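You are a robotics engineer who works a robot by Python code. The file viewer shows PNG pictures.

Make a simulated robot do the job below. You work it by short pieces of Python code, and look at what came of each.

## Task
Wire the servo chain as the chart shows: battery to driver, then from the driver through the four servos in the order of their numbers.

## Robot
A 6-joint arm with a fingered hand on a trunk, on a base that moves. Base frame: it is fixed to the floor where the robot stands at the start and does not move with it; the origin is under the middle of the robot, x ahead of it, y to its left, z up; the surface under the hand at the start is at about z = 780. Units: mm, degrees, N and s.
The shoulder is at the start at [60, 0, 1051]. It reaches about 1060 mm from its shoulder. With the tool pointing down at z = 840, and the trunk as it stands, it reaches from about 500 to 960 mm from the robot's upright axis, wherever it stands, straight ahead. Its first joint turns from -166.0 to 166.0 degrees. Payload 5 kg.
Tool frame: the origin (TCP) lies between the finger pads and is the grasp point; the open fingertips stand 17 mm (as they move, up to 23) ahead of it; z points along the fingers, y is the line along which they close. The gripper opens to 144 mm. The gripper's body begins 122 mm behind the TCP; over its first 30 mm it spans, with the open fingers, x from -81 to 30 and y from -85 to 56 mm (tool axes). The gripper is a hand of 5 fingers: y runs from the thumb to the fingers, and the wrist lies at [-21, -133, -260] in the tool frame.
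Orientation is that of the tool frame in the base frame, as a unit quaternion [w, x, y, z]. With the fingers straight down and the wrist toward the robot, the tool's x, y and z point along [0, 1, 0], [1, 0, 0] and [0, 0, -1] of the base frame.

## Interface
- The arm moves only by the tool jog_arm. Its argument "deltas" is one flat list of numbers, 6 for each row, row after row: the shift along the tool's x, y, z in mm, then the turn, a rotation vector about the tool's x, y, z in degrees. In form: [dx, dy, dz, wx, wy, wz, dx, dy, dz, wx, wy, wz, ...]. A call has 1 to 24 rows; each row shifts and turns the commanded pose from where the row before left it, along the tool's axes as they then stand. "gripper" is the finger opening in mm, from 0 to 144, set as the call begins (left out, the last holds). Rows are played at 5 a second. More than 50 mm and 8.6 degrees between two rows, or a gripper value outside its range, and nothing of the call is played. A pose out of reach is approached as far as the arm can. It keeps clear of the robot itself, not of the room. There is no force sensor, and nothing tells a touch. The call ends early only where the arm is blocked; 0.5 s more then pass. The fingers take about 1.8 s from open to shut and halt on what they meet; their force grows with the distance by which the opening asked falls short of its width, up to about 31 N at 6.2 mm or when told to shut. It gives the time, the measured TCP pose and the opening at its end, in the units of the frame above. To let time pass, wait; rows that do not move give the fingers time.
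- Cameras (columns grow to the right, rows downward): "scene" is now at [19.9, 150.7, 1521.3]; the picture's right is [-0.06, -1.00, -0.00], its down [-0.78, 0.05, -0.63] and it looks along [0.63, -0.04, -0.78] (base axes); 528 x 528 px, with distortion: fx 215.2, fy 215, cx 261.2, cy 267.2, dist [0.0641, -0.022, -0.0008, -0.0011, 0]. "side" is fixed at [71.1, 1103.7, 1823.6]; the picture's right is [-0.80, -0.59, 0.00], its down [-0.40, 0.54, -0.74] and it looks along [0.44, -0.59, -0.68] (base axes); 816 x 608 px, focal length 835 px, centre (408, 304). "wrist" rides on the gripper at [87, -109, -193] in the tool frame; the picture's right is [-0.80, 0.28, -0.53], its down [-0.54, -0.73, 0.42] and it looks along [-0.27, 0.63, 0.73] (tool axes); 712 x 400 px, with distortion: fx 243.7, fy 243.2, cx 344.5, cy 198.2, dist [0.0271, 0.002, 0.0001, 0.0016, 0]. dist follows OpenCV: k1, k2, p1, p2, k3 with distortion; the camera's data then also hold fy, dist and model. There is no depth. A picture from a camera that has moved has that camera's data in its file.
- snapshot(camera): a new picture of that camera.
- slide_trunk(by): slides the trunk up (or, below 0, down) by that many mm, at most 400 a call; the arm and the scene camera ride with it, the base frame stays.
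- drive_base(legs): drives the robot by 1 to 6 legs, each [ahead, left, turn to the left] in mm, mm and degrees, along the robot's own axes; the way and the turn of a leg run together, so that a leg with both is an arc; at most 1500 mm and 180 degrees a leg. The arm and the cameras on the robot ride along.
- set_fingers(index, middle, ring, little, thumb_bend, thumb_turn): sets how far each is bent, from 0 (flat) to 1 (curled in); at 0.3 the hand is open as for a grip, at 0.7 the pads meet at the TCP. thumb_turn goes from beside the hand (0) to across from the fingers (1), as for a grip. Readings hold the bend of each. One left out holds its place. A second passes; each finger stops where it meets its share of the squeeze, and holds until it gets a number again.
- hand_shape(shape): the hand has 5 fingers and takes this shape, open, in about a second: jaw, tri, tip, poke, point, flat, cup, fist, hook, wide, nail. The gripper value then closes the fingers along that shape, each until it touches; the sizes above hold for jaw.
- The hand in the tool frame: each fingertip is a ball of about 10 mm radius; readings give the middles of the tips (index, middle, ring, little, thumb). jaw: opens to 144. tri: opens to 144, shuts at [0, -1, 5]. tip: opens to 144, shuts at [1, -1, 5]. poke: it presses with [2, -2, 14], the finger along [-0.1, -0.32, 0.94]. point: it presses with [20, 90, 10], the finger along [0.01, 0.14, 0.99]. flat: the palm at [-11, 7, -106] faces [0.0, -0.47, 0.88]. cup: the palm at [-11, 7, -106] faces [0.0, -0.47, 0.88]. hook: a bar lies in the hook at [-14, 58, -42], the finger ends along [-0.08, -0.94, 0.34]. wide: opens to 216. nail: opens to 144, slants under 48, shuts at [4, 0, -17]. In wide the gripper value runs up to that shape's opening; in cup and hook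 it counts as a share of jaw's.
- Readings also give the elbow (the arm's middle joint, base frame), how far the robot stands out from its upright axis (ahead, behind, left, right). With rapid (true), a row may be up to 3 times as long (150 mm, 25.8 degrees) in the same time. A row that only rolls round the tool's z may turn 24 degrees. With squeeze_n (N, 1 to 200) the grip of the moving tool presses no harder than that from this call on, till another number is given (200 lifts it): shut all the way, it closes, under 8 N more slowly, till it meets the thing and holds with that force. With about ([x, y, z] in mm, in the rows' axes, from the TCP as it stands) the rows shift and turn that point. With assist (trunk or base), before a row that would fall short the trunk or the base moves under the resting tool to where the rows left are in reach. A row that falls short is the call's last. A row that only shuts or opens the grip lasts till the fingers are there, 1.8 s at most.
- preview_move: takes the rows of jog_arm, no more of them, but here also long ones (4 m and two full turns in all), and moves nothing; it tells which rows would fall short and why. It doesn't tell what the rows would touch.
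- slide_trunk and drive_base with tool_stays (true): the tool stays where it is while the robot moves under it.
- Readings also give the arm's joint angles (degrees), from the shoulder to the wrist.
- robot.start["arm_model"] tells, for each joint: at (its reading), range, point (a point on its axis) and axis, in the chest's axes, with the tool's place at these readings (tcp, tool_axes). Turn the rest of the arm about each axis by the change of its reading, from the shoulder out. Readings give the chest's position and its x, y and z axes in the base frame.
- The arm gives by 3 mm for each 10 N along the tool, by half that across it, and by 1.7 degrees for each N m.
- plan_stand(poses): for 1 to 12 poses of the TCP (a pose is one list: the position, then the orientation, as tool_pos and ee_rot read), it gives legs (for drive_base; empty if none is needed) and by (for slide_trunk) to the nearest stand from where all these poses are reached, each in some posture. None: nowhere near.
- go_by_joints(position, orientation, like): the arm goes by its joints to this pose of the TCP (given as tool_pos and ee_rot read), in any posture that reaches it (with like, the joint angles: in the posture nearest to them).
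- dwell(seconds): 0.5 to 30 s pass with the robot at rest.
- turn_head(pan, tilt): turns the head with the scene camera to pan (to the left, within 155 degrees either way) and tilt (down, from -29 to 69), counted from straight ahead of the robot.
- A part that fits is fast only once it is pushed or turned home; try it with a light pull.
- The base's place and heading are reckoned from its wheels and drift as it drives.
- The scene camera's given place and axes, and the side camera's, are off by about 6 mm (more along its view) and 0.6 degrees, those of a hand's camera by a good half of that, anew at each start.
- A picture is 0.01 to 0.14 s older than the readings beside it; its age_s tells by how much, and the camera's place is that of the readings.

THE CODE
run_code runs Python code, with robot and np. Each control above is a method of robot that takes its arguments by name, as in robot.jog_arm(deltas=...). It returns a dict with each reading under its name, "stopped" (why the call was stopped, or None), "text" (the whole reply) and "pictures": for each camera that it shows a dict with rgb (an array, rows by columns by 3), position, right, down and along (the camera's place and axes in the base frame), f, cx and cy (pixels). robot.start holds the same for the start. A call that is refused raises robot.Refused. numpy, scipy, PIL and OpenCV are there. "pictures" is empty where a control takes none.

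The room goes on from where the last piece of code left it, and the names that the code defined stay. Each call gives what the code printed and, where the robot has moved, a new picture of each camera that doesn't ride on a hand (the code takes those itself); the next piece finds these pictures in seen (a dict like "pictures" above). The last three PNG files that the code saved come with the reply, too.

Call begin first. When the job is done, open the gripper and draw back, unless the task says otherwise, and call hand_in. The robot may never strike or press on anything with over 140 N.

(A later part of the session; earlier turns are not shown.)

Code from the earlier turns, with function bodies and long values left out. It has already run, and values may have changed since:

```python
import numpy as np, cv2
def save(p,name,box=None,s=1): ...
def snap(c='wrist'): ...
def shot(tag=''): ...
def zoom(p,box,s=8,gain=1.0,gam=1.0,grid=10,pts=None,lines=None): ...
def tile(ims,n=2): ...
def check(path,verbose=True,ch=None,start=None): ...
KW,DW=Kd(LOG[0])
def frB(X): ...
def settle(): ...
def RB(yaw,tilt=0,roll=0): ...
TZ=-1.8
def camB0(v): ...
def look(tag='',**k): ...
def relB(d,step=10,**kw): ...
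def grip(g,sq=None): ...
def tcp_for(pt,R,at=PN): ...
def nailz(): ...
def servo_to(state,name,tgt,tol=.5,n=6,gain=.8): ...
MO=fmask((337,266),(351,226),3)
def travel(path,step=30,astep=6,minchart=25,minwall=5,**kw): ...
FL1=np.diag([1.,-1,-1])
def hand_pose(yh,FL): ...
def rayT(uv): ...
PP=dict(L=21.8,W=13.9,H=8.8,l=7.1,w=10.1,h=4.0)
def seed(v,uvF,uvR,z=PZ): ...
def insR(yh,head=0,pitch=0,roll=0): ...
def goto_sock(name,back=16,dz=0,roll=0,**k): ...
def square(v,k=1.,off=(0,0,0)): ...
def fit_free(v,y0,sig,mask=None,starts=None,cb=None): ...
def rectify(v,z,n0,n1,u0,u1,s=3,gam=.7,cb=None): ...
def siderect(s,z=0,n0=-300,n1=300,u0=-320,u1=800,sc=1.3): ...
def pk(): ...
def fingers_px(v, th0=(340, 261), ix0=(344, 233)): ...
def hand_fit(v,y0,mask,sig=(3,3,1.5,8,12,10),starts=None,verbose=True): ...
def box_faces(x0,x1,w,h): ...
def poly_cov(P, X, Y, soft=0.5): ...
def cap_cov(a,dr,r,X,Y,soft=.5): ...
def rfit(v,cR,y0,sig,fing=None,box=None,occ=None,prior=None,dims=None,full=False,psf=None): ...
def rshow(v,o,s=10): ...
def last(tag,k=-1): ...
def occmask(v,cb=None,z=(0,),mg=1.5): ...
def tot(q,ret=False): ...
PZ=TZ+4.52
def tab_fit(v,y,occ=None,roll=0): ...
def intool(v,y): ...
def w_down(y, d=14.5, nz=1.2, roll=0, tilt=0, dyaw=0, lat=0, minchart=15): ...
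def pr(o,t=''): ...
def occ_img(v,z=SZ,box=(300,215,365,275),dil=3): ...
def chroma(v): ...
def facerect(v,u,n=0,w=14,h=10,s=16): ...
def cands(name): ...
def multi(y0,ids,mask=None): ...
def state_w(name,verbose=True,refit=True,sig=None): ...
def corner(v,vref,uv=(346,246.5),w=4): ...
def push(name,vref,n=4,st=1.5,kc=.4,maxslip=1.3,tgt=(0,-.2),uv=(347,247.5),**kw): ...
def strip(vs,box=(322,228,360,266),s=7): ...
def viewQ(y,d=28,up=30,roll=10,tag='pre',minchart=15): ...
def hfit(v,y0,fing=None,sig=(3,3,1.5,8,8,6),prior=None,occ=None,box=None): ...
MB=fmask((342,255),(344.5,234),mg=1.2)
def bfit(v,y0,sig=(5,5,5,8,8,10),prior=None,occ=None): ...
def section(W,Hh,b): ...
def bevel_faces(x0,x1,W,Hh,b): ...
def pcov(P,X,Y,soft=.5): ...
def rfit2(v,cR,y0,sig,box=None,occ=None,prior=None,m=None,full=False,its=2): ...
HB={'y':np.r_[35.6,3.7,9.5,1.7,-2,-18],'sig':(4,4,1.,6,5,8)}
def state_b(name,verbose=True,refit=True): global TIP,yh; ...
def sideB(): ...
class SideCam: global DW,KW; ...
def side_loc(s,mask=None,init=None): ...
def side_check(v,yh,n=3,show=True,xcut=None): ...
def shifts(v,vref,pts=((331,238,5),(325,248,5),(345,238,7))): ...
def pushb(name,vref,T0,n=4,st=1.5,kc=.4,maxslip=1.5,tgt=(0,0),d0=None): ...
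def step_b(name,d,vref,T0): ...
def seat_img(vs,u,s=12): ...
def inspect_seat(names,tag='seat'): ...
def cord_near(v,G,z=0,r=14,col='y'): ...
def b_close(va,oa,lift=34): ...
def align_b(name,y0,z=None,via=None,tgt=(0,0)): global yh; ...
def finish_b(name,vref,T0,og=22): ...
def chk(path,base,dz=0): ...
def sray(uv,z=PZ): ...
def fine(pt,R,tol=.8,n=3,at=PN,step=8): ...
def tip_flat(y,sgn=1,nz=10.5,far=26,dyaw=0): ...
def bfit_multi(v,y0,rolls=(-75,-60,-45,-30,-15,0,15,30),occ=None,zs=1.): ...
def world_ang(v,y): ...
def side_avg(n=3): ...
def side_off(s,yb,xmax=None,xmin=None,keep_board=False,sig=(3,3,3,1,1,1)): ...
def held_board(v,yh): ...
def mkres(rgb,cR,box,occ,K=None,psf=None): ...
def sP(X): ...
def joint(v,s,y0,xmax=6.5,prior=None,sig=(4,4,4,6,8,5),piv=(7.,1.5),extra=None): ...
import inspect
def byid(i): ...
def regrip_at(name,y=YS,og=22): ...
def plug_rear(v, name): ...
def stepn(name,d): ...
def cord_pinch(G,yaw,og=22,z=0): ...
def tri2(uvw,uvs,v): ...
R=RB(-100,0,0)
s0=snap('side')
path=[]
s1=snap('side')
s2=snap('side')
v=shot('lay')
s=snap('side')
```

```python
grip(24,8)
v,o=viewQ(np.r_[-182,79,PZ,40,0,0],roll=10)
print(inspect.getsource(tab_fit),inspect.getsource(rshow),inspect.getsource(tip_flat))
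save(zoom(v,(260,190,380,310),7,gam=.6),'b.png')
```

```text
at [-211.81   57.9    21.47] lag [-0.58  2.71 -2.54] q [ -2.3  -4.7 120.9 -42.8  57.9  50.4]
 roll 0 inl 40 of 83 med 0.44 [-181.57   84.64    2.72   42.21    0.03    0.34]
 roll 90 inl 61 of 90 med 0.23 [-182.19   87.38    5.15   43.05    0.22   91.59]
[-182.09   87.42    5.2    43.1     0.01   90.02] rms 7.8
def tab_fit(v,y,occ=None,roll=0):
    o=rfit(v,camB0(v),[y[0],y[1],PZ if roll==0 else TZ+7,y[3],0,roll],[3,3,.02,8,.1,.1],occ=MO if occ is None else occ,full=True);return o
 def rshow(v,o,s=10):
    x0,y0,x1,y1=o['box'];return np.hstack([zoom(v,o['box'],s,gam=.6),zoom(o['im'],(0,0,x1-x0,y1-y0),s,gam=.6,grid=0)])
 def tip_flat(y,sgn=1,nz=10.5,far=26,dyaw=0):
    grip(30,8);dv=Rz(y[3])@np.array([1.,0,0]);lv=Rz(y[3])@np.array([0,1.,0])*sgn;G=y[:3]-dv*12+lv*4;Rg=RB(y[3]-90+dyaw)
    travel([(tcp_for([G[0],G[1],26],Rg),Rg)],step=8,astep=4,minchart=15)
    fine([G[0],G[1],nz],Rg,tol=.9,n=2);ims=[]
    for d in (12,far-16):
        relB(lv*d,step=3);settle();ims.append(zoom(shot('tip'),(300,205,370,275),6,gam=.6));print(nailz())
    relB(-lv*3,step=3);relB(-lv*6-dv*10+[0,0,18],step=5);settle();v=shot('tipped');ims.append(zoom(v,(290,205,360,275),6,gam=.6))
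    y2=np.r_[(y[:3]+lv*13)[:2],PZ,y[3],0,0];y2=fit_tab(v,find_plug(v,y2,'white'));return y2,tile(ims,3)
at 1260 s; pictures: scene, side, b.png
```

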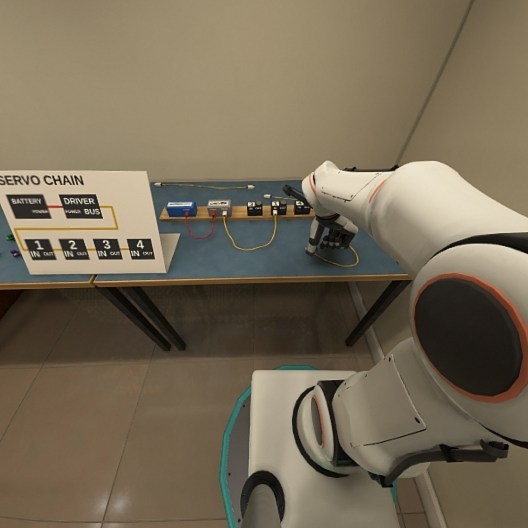

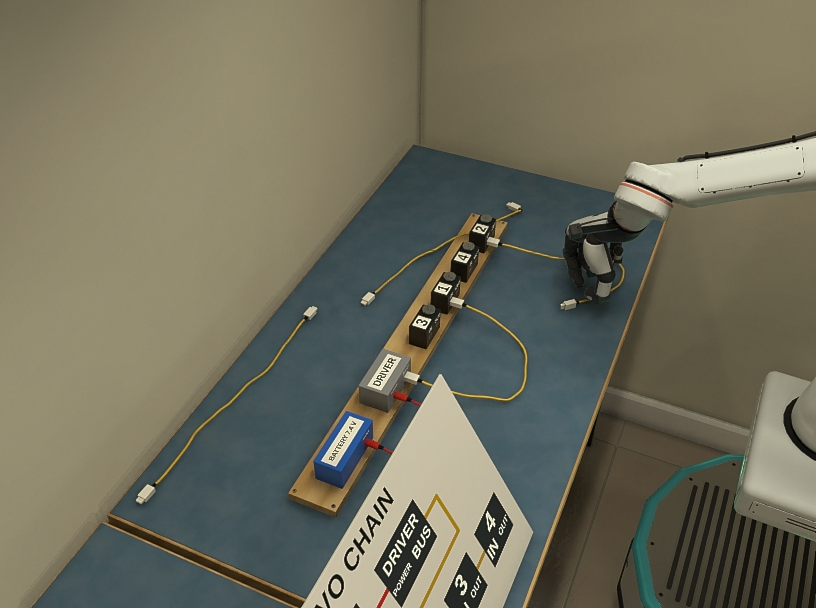

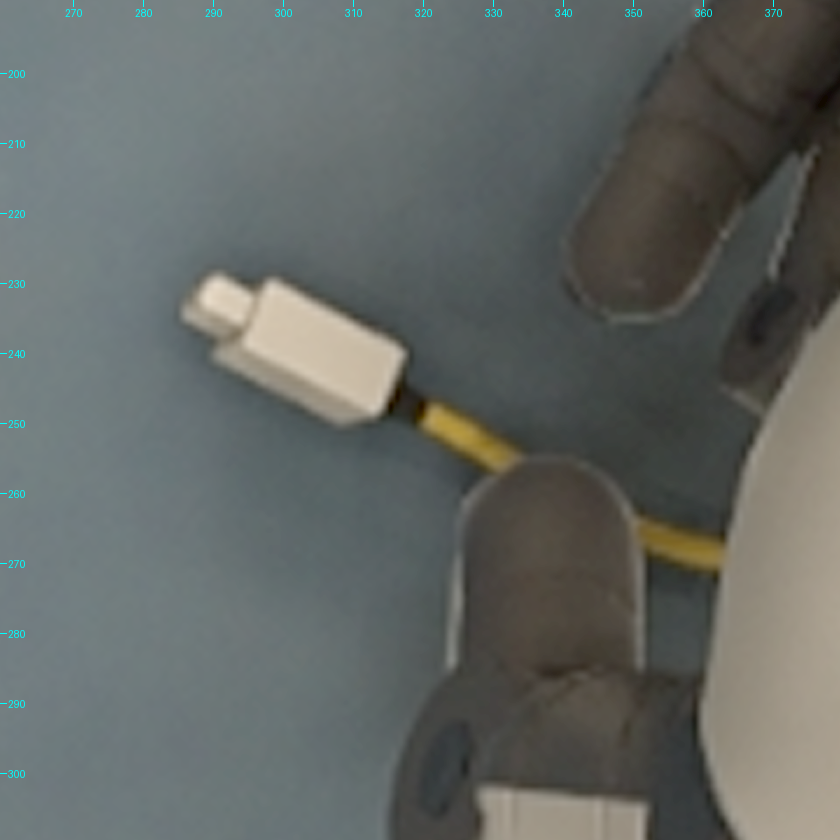

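```python
y,im=tip_flat(o['y'],sgn=-1,nz=10,far=27);print(y);save(im,'b.png')
```

```text
at [-191.64   75.61   18.07] lag [-1.16  2.2  -1.93] q [ -9.4  -5.  124.6 -56.8  53.6  67. ]
[-181.41   67.48   10.99]
[-170.59   59.51   10.59]
 roll 0 inl 37 of 59 med 0.27 [-174.52   77.33    2.72   40.59    0.18   -0.11]
 roll 90 inl 39 of 64 med 0.16 [-175.45   79.08    5.15   38.78    0.5    90.71]
[-175.45   79.08    5.15   38.78    0.5    90.71]
at 1271 s; pictures: scene, side, b.png
```

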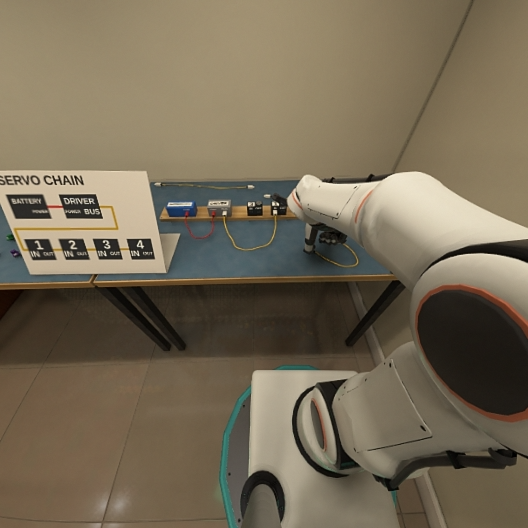

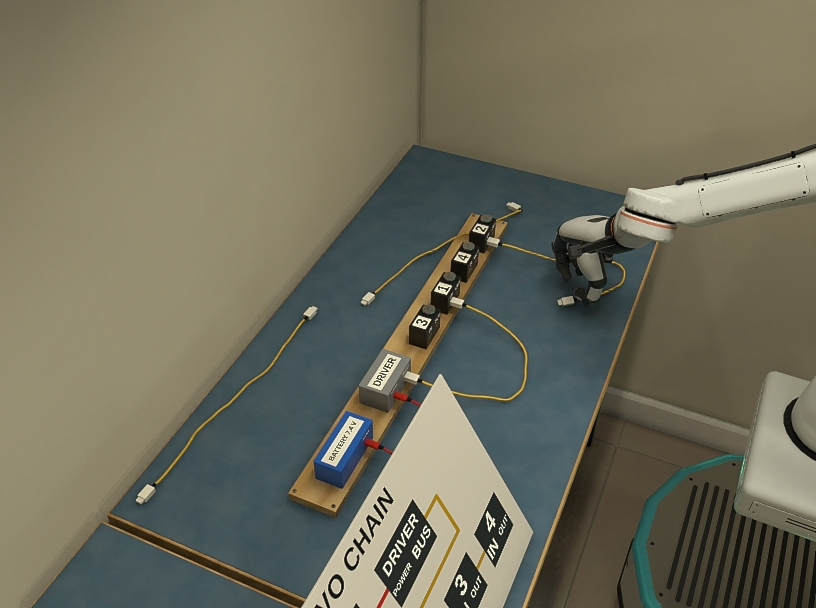

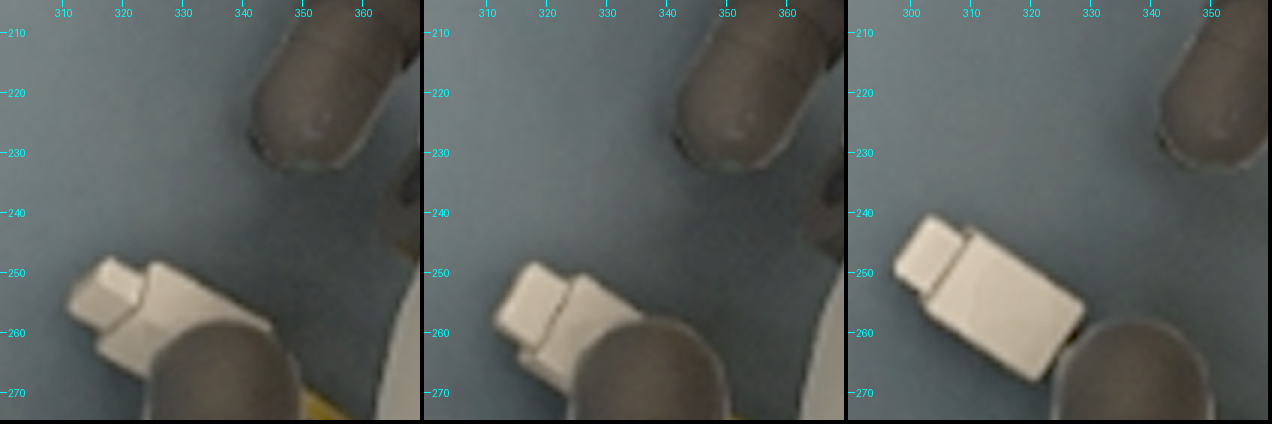

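```python
relB([0,0,12],step=4);settle()
Rg=RB(-50,0,10);travel([(tcp_for([-202,54,32],Rg),Rg)],step=8,astep=4);robot.dwell(seconds=1);v=shot('roll')
for r0 in (0,-30,-60):
    o=rfit(v,camB0(v),[-175,78,PZ+2*abs(r0)/30*.8,40,0,r0],[4,4,2,8,4,30],occ=MO,full=True);print(r0,np.round(o['y'],1),o['rms'])
save(zoom(v,(260,190,380,310),7,gam=.6),'b.png')
```

```text
at [-204.53   54.72   22.77] lag [ 0.66  2.68 -3.24] q [ -1.9  -3.9 119.7 -42.7  58.1  49.9]
0 [-174.5   79.4    4.8   37.5    0.4  -13.2] 9.64346230052439
-30 [-174.4   78.5    3.4   39.     0.9  -30.5] 8.096985592518976
-60 [-174.4   78.5    3.4   39.     0.8  -30.6] 8.592353799254449
at 1275 s; pictures: scene, side, b.png
```

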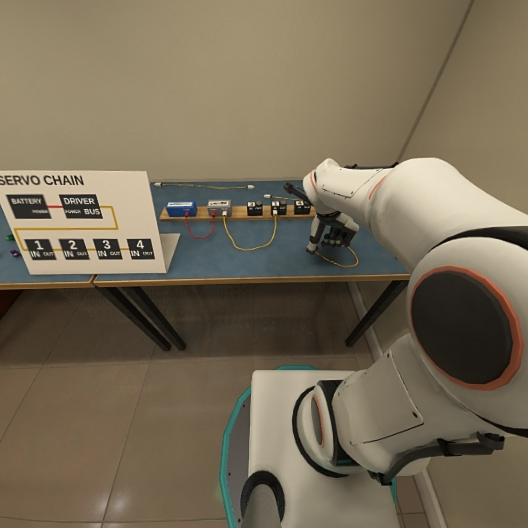

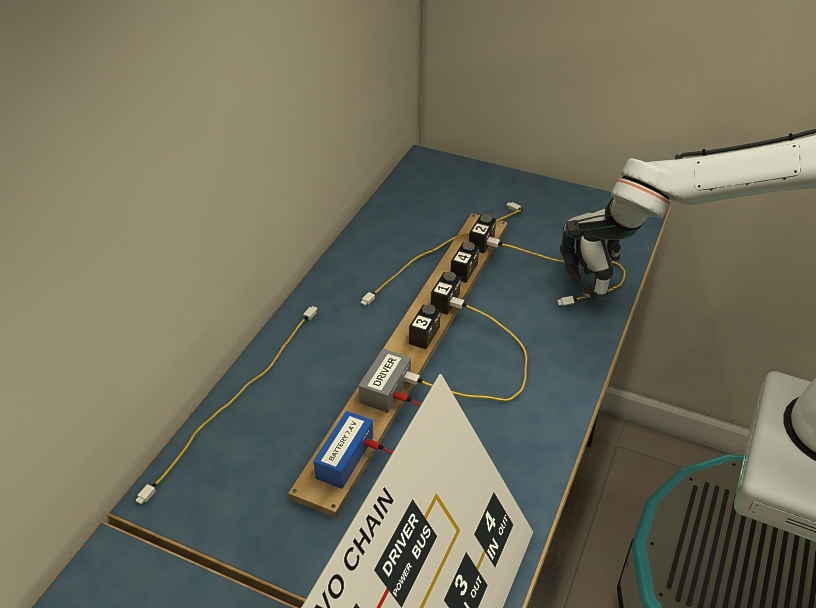

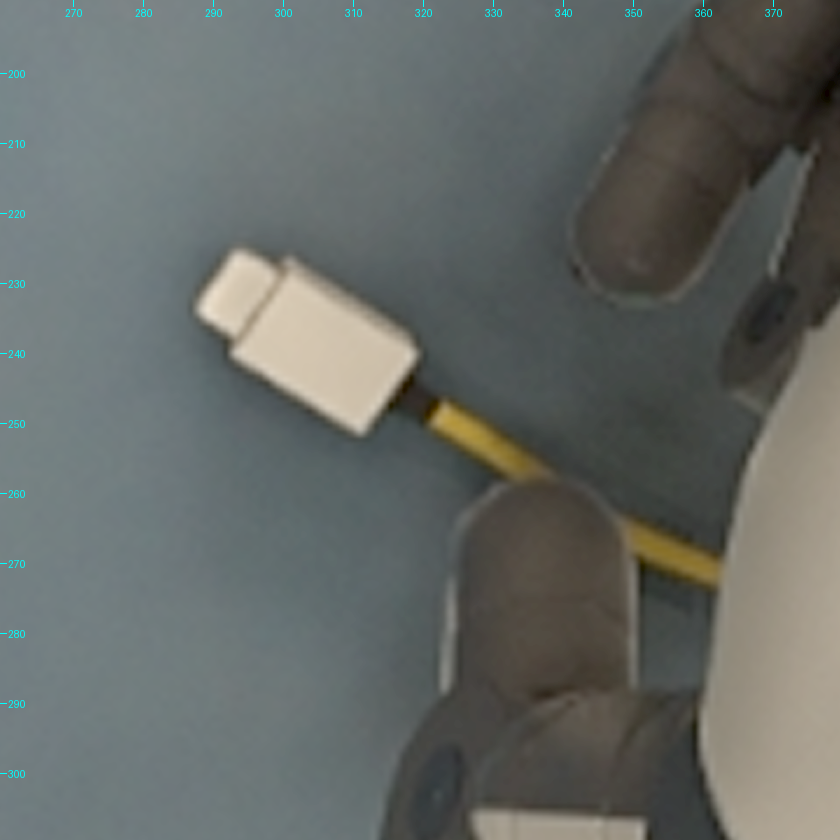

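```python
def tab_fit_r(v,y,occ=None,roll=None):
    r=y[5];z=TZ+7*abs(np.sin(np.radians(r)))+4.5*abs(np.cos(np.radians(r)))
    return rfit(v,camB0(v),[y[0],y[1],z,y[3],0,r],[3,3,.02,8,.1,6],occ=MO if occ is None else occ,full=True)
_tab=tab_fit
o=tab_fit_r(v,np.r_[-174.4,78.5,5,39,0,-30]);print(o['y'],o['rms'])
grip(24,8)
tab_fit=tab_fit_r
try: va,oa=w_down(o['y'],d=28.7,nz=3.5,roll=-2)
finally: tab_fit=_tab
save(zoom(va,(270,190,390,310),7,gam=.6),'b.png')
```

```text
[-174.34   79.47    5.6    39.36    0.    -30.12] 8.0813004026519
at [-198.36   60.31    9.97] lag [ 0.59  1.93 -2.05] q [ -9.6  -5.4 126.9 -61.5  54.5  73.7]
nail [-199.25   61.26    3.96] lag [-1.29  1.54 -0.88] plug [-175.18   78.37    5.52   38.14] rms 7.0 in tool [ 32.38  -1.55   7.17  -0.99   0.23 -26.67]
at 1285 s; pictures: scene, side, b.png
```

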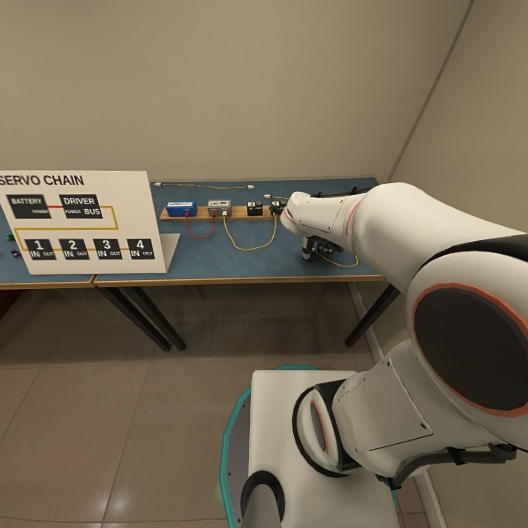

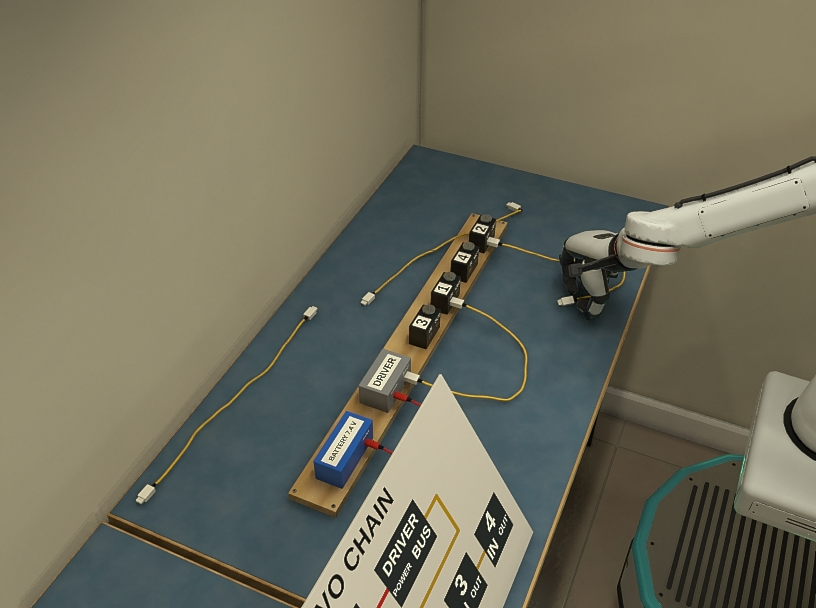

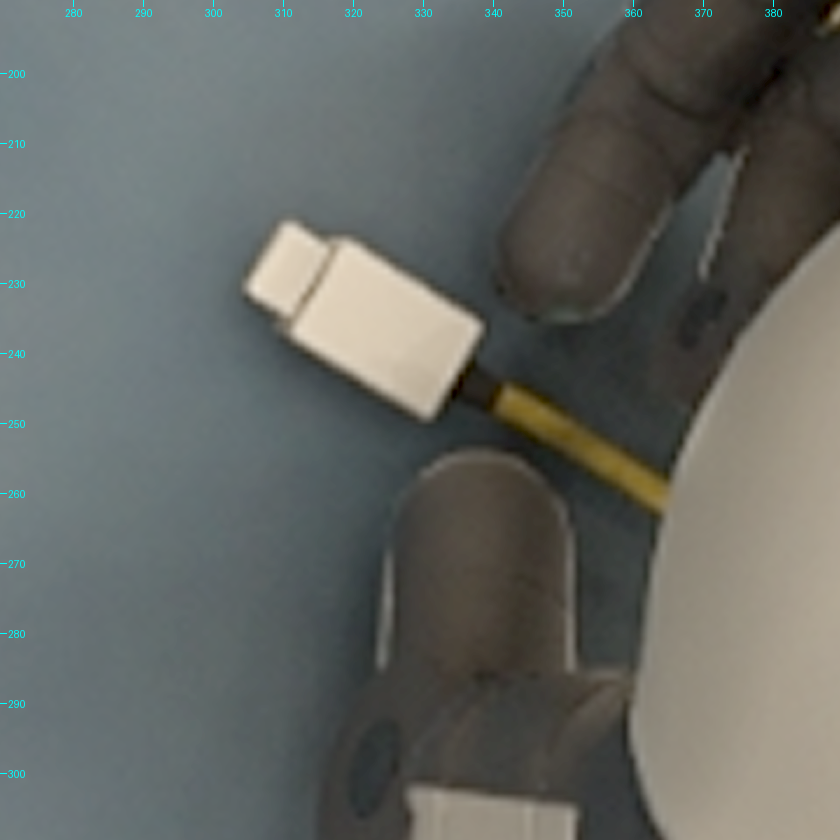

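```python
relB([0,0,-.8],step=2);settle()
vb,vc,oc,zt=b_close(va,oa)
save(tile([zoom(x,(285,205,365,275),9,gam=.6) for x in (vb,vc)],2),'b.png')
```

```text
shut [39.1, 10.7, 25.0, 7.1, -3.9, 3.7] rms 18.1 fing [] gap 0.1
  if flat on table [ 40.25  10.84   9.35   3.04   0.09 -26.75] nail [-198.47   62.93    2.76] [-0.5   3.21 -1.28]
lift [40.9, 17.2, 33.6, 6.4, 10.1, 4.4] rms 19.6 fing [] gap 0.1
at 1292 s; pictures: scene, side, b.png
```

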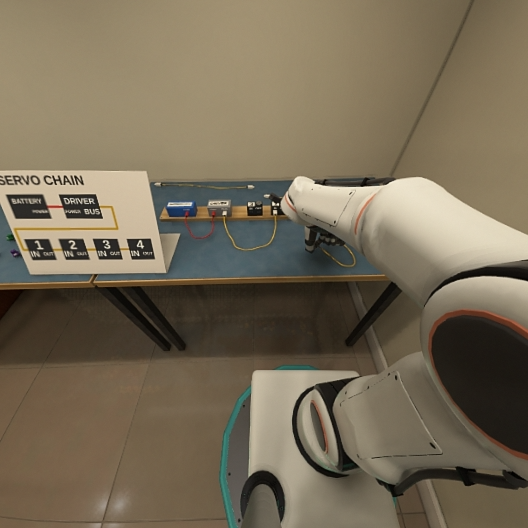

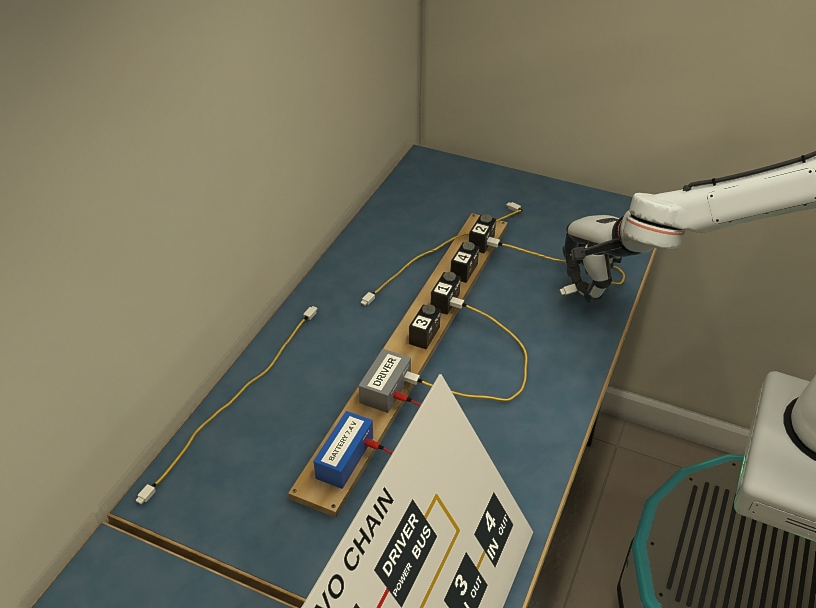

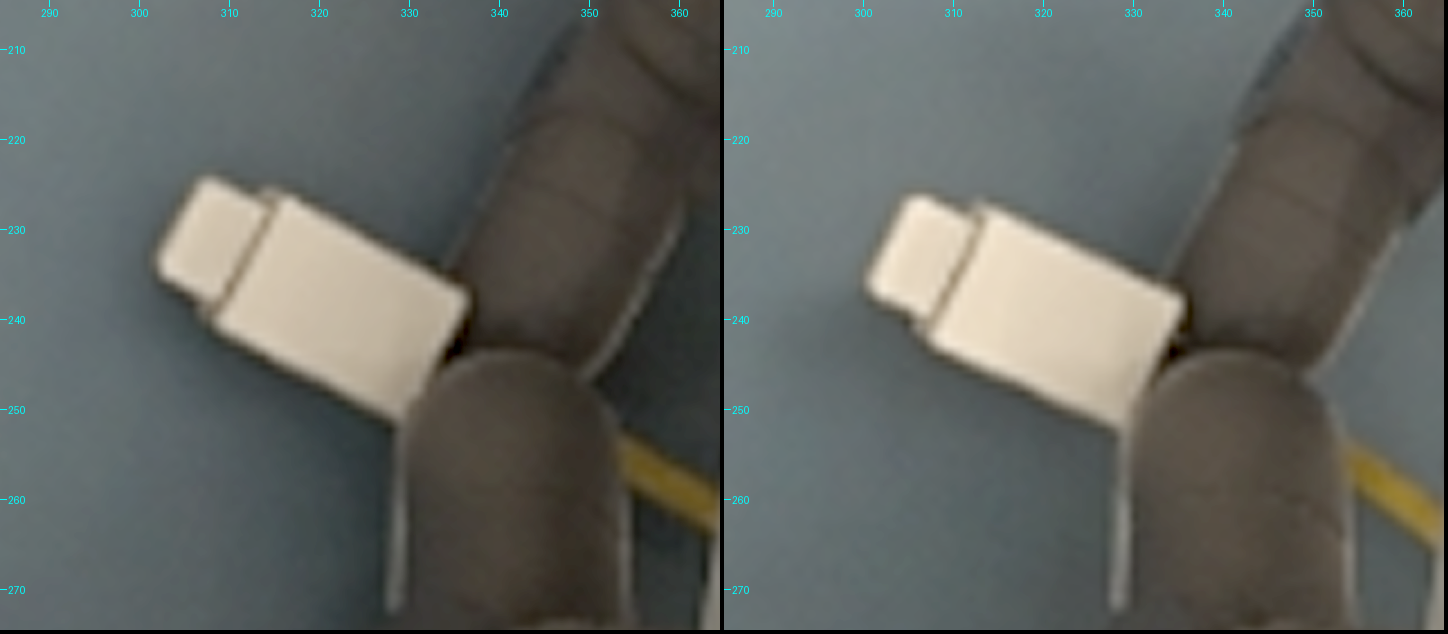

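```python
v=look('held',mask=MB,verbose=True);s=side_avg(4)
for r0 in (-15,-30):
    o=bfit(v,[34.5,2.5,7.5,6,3,r0],sig=(3,3,.15,8,8,15));print(np.round(o['y'],1),o['rms'])
yj,im=joint(v,s,o['y'],xmax=7.5,piv=(7,3));print(np.round(held_board(v,yj),1));save(im,'b.png')
```

```text
loc 819 med 0.24 [0.15, -0.43, -0.32, -0.09, 0.01, -0.01] tcp [-200.88, 59.5, 30.66]
[ 34.3   4.9   7.6   5.    2.4 -25.1] 5.992455656514595
[ 34.2   4.4   7.5   5.9   2.9 -33.4] 5.677366182159691
joint [35.1, 5.6, 9.8, 5.8, 2.5, -31.9] sd [0.1, 0.2, 0.3, 0.7, 1.2, 1.8] rms [5.8 8.3] pivot z 10.9
[-177.5   86.3   40.4   44.8    2.6  -34. ]
at 1292 s; pictures: scene, side, b.png
```

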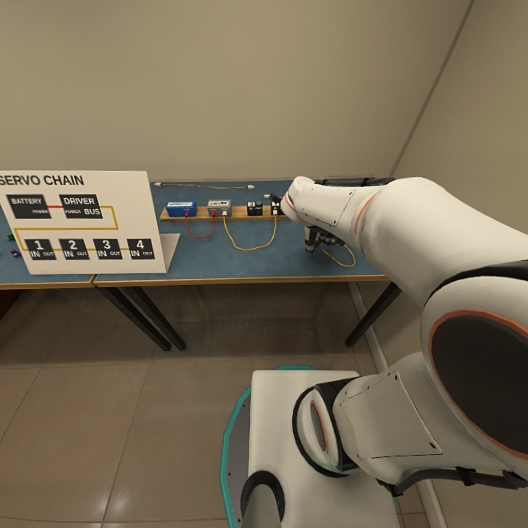

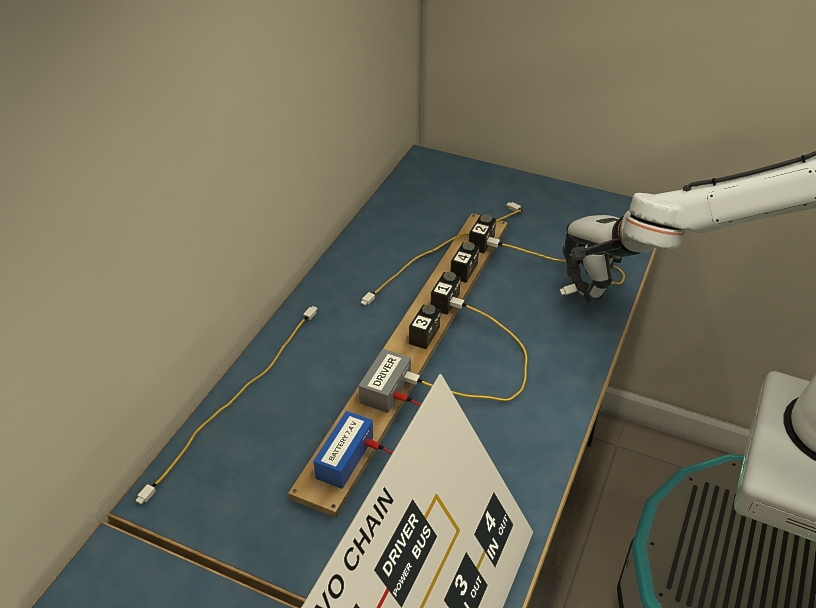

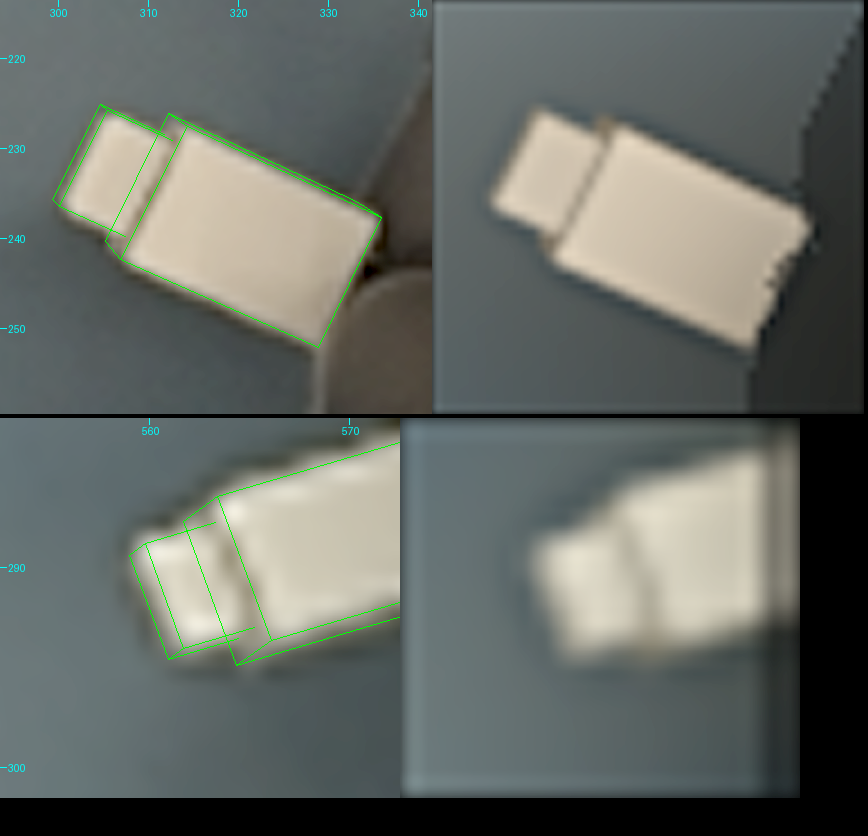

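```python
y0=np.array([34.7,5.0,8.6,5.8,2.5,-32]);yh=y0
HB.update(y=y0.copy(),prior=y0.copy(),sig=(4,4,.15,6,4,8))
R=insR(yh);Fh,Rh=hand_pose(yh,FL1);T=Fh+Rh[:,0]*PP['l']
travel([((-170,100,40),RB(-70,0,14)),(tcp_for([-55,150,44],R,T),R),(tcp_for([-32,160,38],R,T),R)],step=8,astep=3)
v,e=state_b('1OUT');s=side_avg(4)
yj,im=joint(v,s,HB['y'],piv=(8.5,3));print(np.round(held_board(v,yj),1));save(im,'b.png');save(v,'c.png',s=1.5)
```

```text
at [-73.73 166.97  27.37] lag [-0.16  2.85 -1.27] q [ -5.3  24.5  81.8 -31.3  90.1  74.5]
465 tip [-31.6, 1.8, 1.8] ypr [1.2, -3.3, 2.3] yh [34.9, 6.1, 8.6, 8.6, -0.2, -29.7] tcp [-74.0, 4.7, -8.3] rms 5.5 lag [-0.2, 2.9, -1.2]
joint [34.3, 5.1, 6.7, 8.1, 1.9, -32.0] sd [0.1, 0.1, 0.2, 0.8, 1.1, 1.2] rms [ 5.6 13.4] pivot z 7.6
[-39.6 161.8  34.4   1.9  -1.3  -0. ]
at 1299 s; pictures: scene, side, b.png, c.png
```

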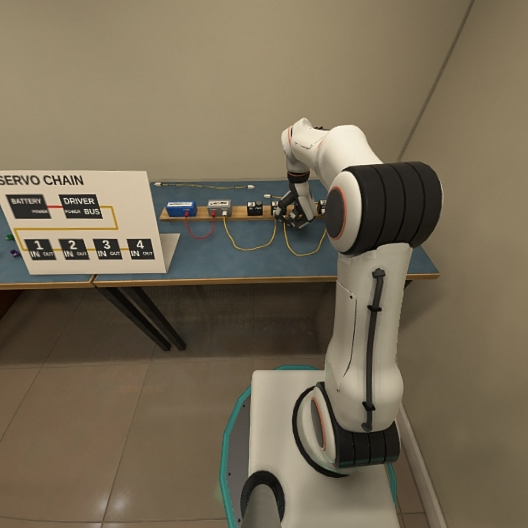

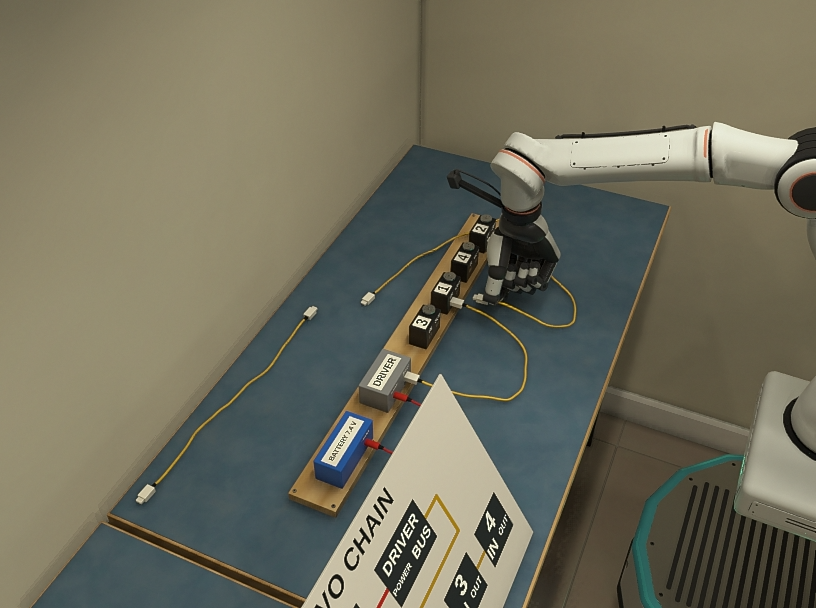

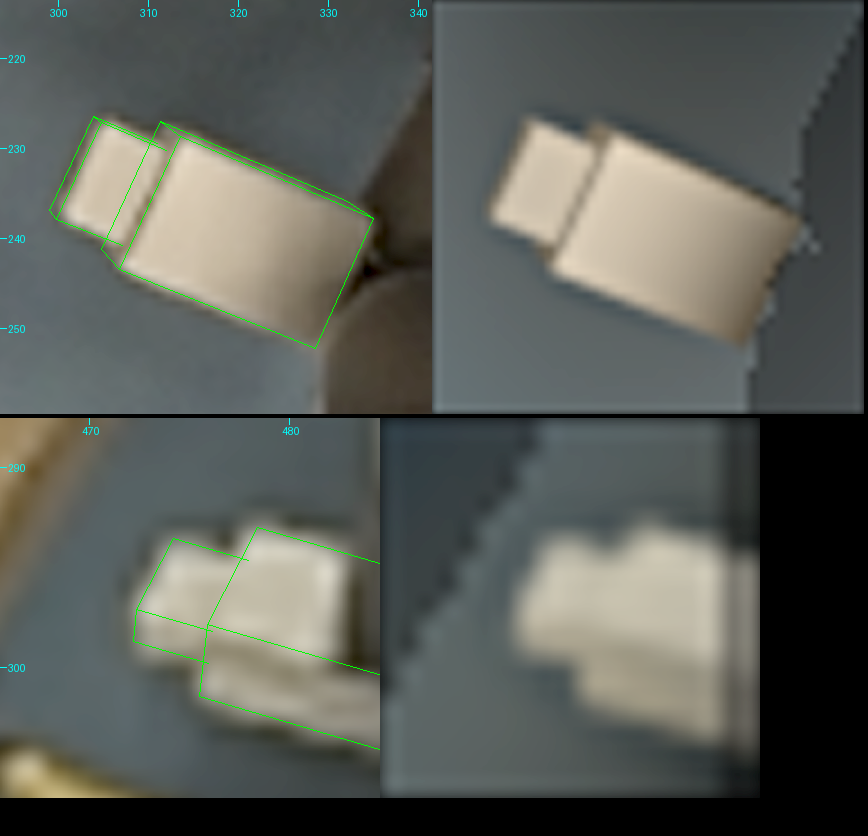

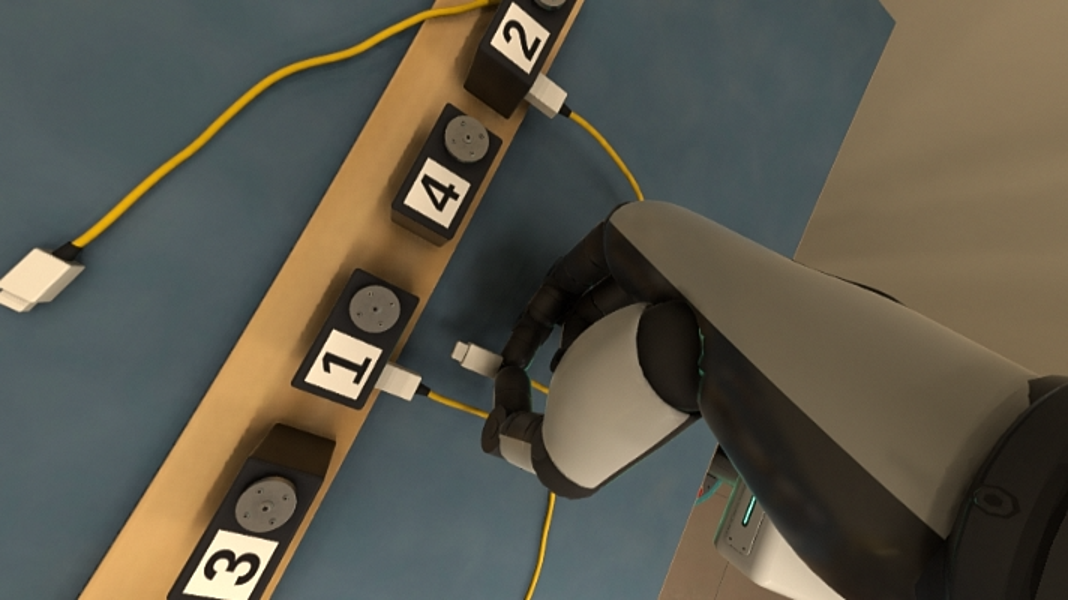

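```python
yj,im=joint(v,s,yj,xmax=4.6,piv=(7.5,3));print(np.round(held_board(v,yj),1));save(im,'b.png')
HB.update(y=yj.copy(),prior=yj.copy(),sig=(3,3,.1,5,1,2))
v,e=state_b('1OUT');square(v)
v,e=servo_to(state_b,'1OUT',[-19,0,0],tol=.8,n=2)
s=side_avg(4);yj2,im=joint(v,s,HB['y'],xmax=4.6,piv=(7.5,3));print(np.round(held_board(v,yj2),1));save(im,'c.png')
```

```text
joint [34.4, 5.1, 6.7, 8.3, 1.7, -32.3] sd [0.1, 0.1, 0.2, 0.8, 1.3, 1.2] rms [ 5.6 15.8] pivot z 7.4
[-39.6 161.8  34.4   1.9  -1.6  -0.3]
466 tip [-32.2, 2.0, -0.5] ypr [1.5, -2.0, 1.2] yh [34.3, 5.1, 6.7, 8.1, 1.1, -30.7] tcp [-74.0, 4.7, -8.3] rms 5.3 lag [-0.2, 2.9, -1.2]
467 tip [-32.9, 2.1, -1.4] ypr [-0.2, 0.4, 0.3] yh [34.2, 5.1, 6.7, 7.8, 1.3, -30.6] tcp [-74.8, 5.8, -7.8] rms 5.3 lag [-0.6, 2.4, -1.3]
468 tip [-20.1, -0.1, -0.6] ypr [-0.2, 0.4, 0.3] yh [34.2, 5.1, 6.7, 7.7, 1.4, -30.6] tcp [-61.9, 3.6, -6.9] rms 5.2 lag [-1.5, 2.5, -3.3]
469 tip [-19.3, 0.5, -0.5] ypr [0.0, 0.2, 0.5] yh [34.2, 5.1, 6.7, 8.1, 1.3, -30.4] tcp [-61.1, 4.1, -6.9] rms 5.7 lag [-0.5, 3.4, -2.5]
joint [34.4, 5.2, 7.0, 9.0, -0.7, -30.6] sd [0.2, 0.2, 0.3, 0.9, 1.5, 1.2] rms [ 5.7 15.6] pivot z 6.7
[-26.4 160.4  35.1  -0.1  -2.    0.3]
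at 1304 s; pictures: scene, side, b.png, c.png
```

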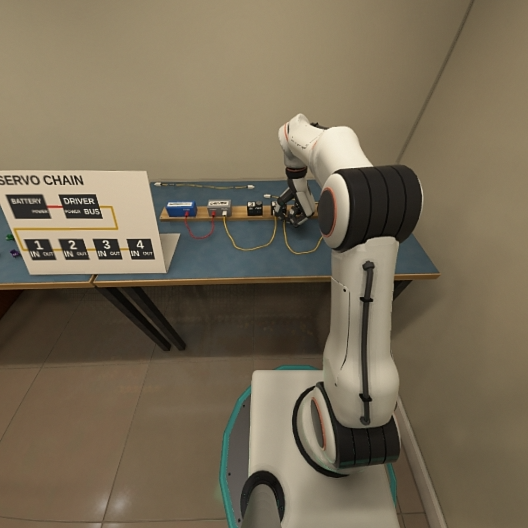

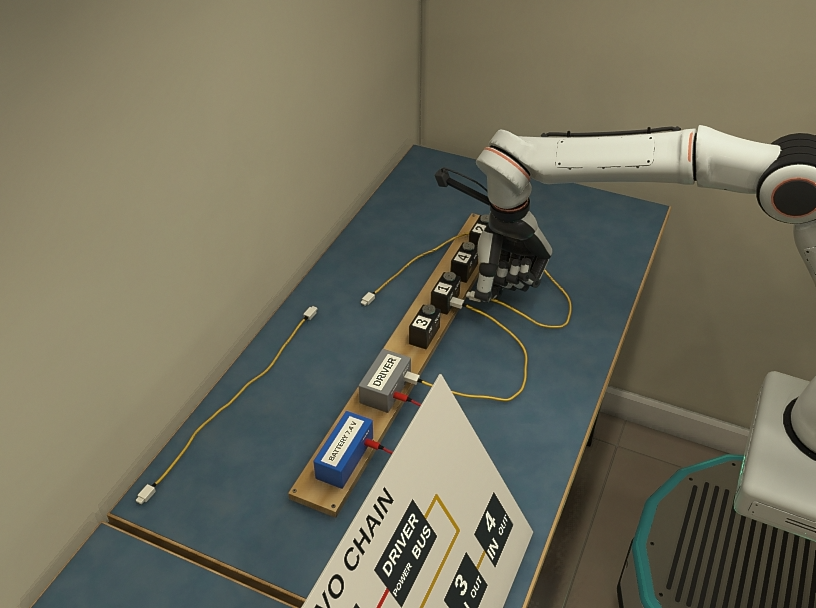

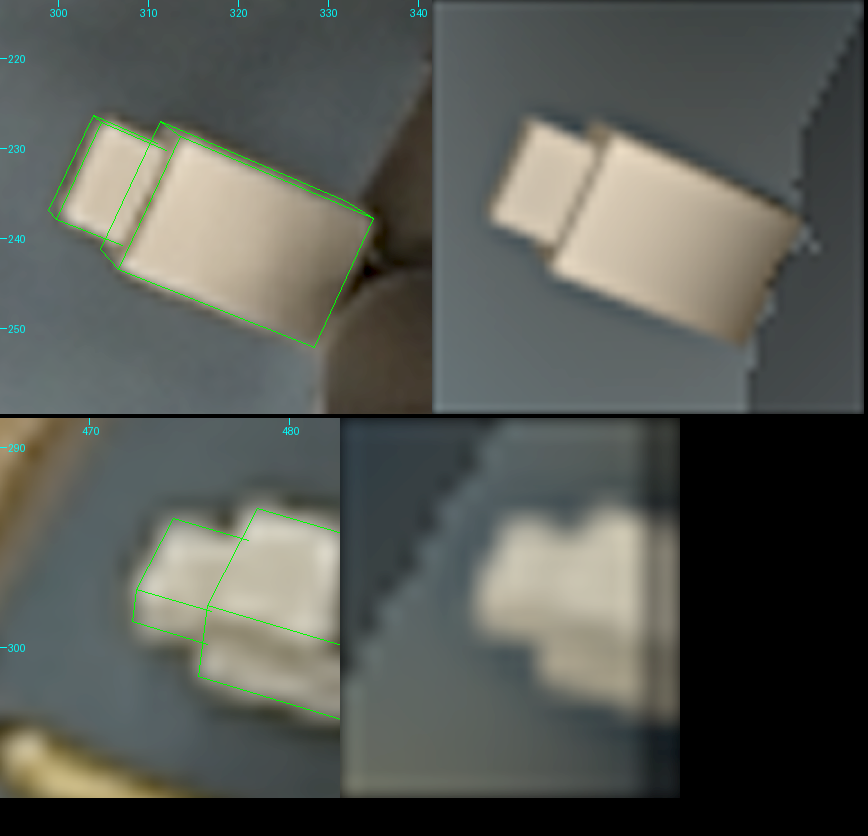

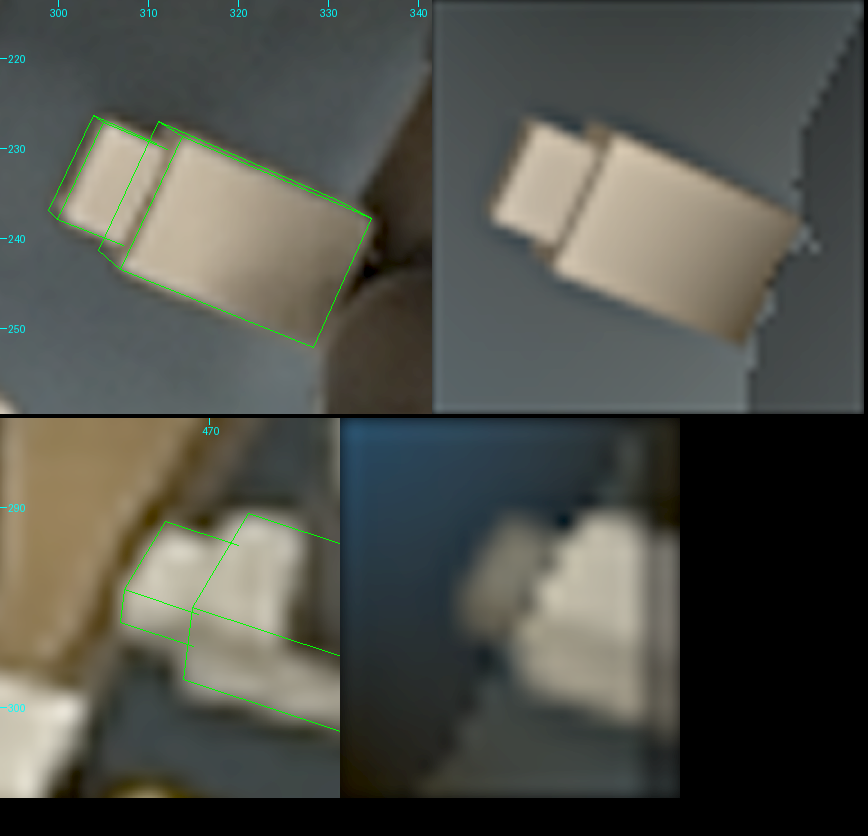

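```python
HB['prior']=HB['y'].copy();HB['sig']=(3,3,.1,5,1,2)
v,e=servo_to(state_b,'1OUT',[-8,0,.2],tol=.7,n=2)
v,e=servo_to(state_b,'1OUT',[-2.2,0,.2],tol=.4,gain=.65,n=6)
F,Rh=hand_pose(v['o']['y'],FL1);T0=F+Rh[:,0]*PP['l'];vref=v
vs=pushb('1OUT',vref,T0,7,tgt=(0,.2))
save(tile([zoom(x,(260,190,360,280),5,gam=.6) for x in [vref]+vs[-5:]],3),'b.png')
```

```text
470 tip [-19.3, 0.5, -0.4] ypr [0.0, -0.1, 0.6] yh [34.2, 5.1, 6.7, 8.2, 1.1, -30.3] tcp [-61.1, 4.1, -6.8] rms 5.6 lag [-0.5, 3.3, -2.5]
471 tip [-8.7, 0.1, 0.1] ypr [-0.1, -0.2, 0.3] yh [34.2, 5.1, 6.7, 8.1, 1.0, -30.6] tcp [-50.5, 3.8, -6.4] rms 5.8 lag [-2.7, 4.0, -2.6]
472 tip [-8.7, 0.1, 0.2] ypr [-0.0, -0.3, 0.3] yh [34.2, 5.1, 6.7, 8.2, 1.0, -30.6] tcp [-50.5, 3.8, -6.4] rms 5.8 lag [-2.7, 4.0, -2.6]
473 tip [-1.9, 0.4, 0.5] ypr [0.1, -0.1, 0.9] yh [33.8, 5.0, 6.7, 8.2, 1.1, -30.0] tcp [-43.4, 4.0, -6.0] rms 8.1 lag [-0.3, 3.0, -2.2]
474 rigid tip [-0.1 -0.3  0.6] shift [[-0.0, 0.5], [0.0, 0.5], [0.1, 0.0]] slip 0.2 depth -0.3 lag [-1.6  3.4 -1.6]
475 rigid tip [ 0.7  0.3 -0.2] shift [[0.3, 0.4], [0.3, 0.4], [0.0, -0.0]] slip 0.4 depth 0.2 lag [-1.4  4.4 -2.4]
476 rigid tip [ 1.  -0.4 -0.2] shift [[0.3, 0.6], [0.1, 0.7], [0.0, 0.0]] slip 0.5 depth 0.5 lag [-2.5  2.6 -2.1]
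477 rigid tip [ 2.8  0.3 -0.2] shift [[0.4, 0.7], [0.3, 1.0], [0.4, 0.1]] slip 0.7 depth 2.1 lag [-1.3  3.3 -3. ]
478 rigid tip [ 3.7 -0.6 -0.3] shift [[0.4, 1.1], [0.2, 0.8], [0.5, 0.2]] slip 0.7 depth 3.0 lag [-3.   2.6 -2.5]
479 rigid tip [5.1 0.1 0.7] shift [[0.4, 0.8], [-0.3, 0.4], [0.5, 0.3]] slip 0.3 depth 4.7 lag [-3.5  3.6 -2.4]
480 rigid tip [ 7.2 -0.3  1. ] shift [[0.0, 0.7], [-0.4, 0.8], [0.5, 0.3]] slip 0.2 depth 7.0 lag [-3.3  2.7 -1.7]
at 1315 s; pictures: scene, side, b.png
```

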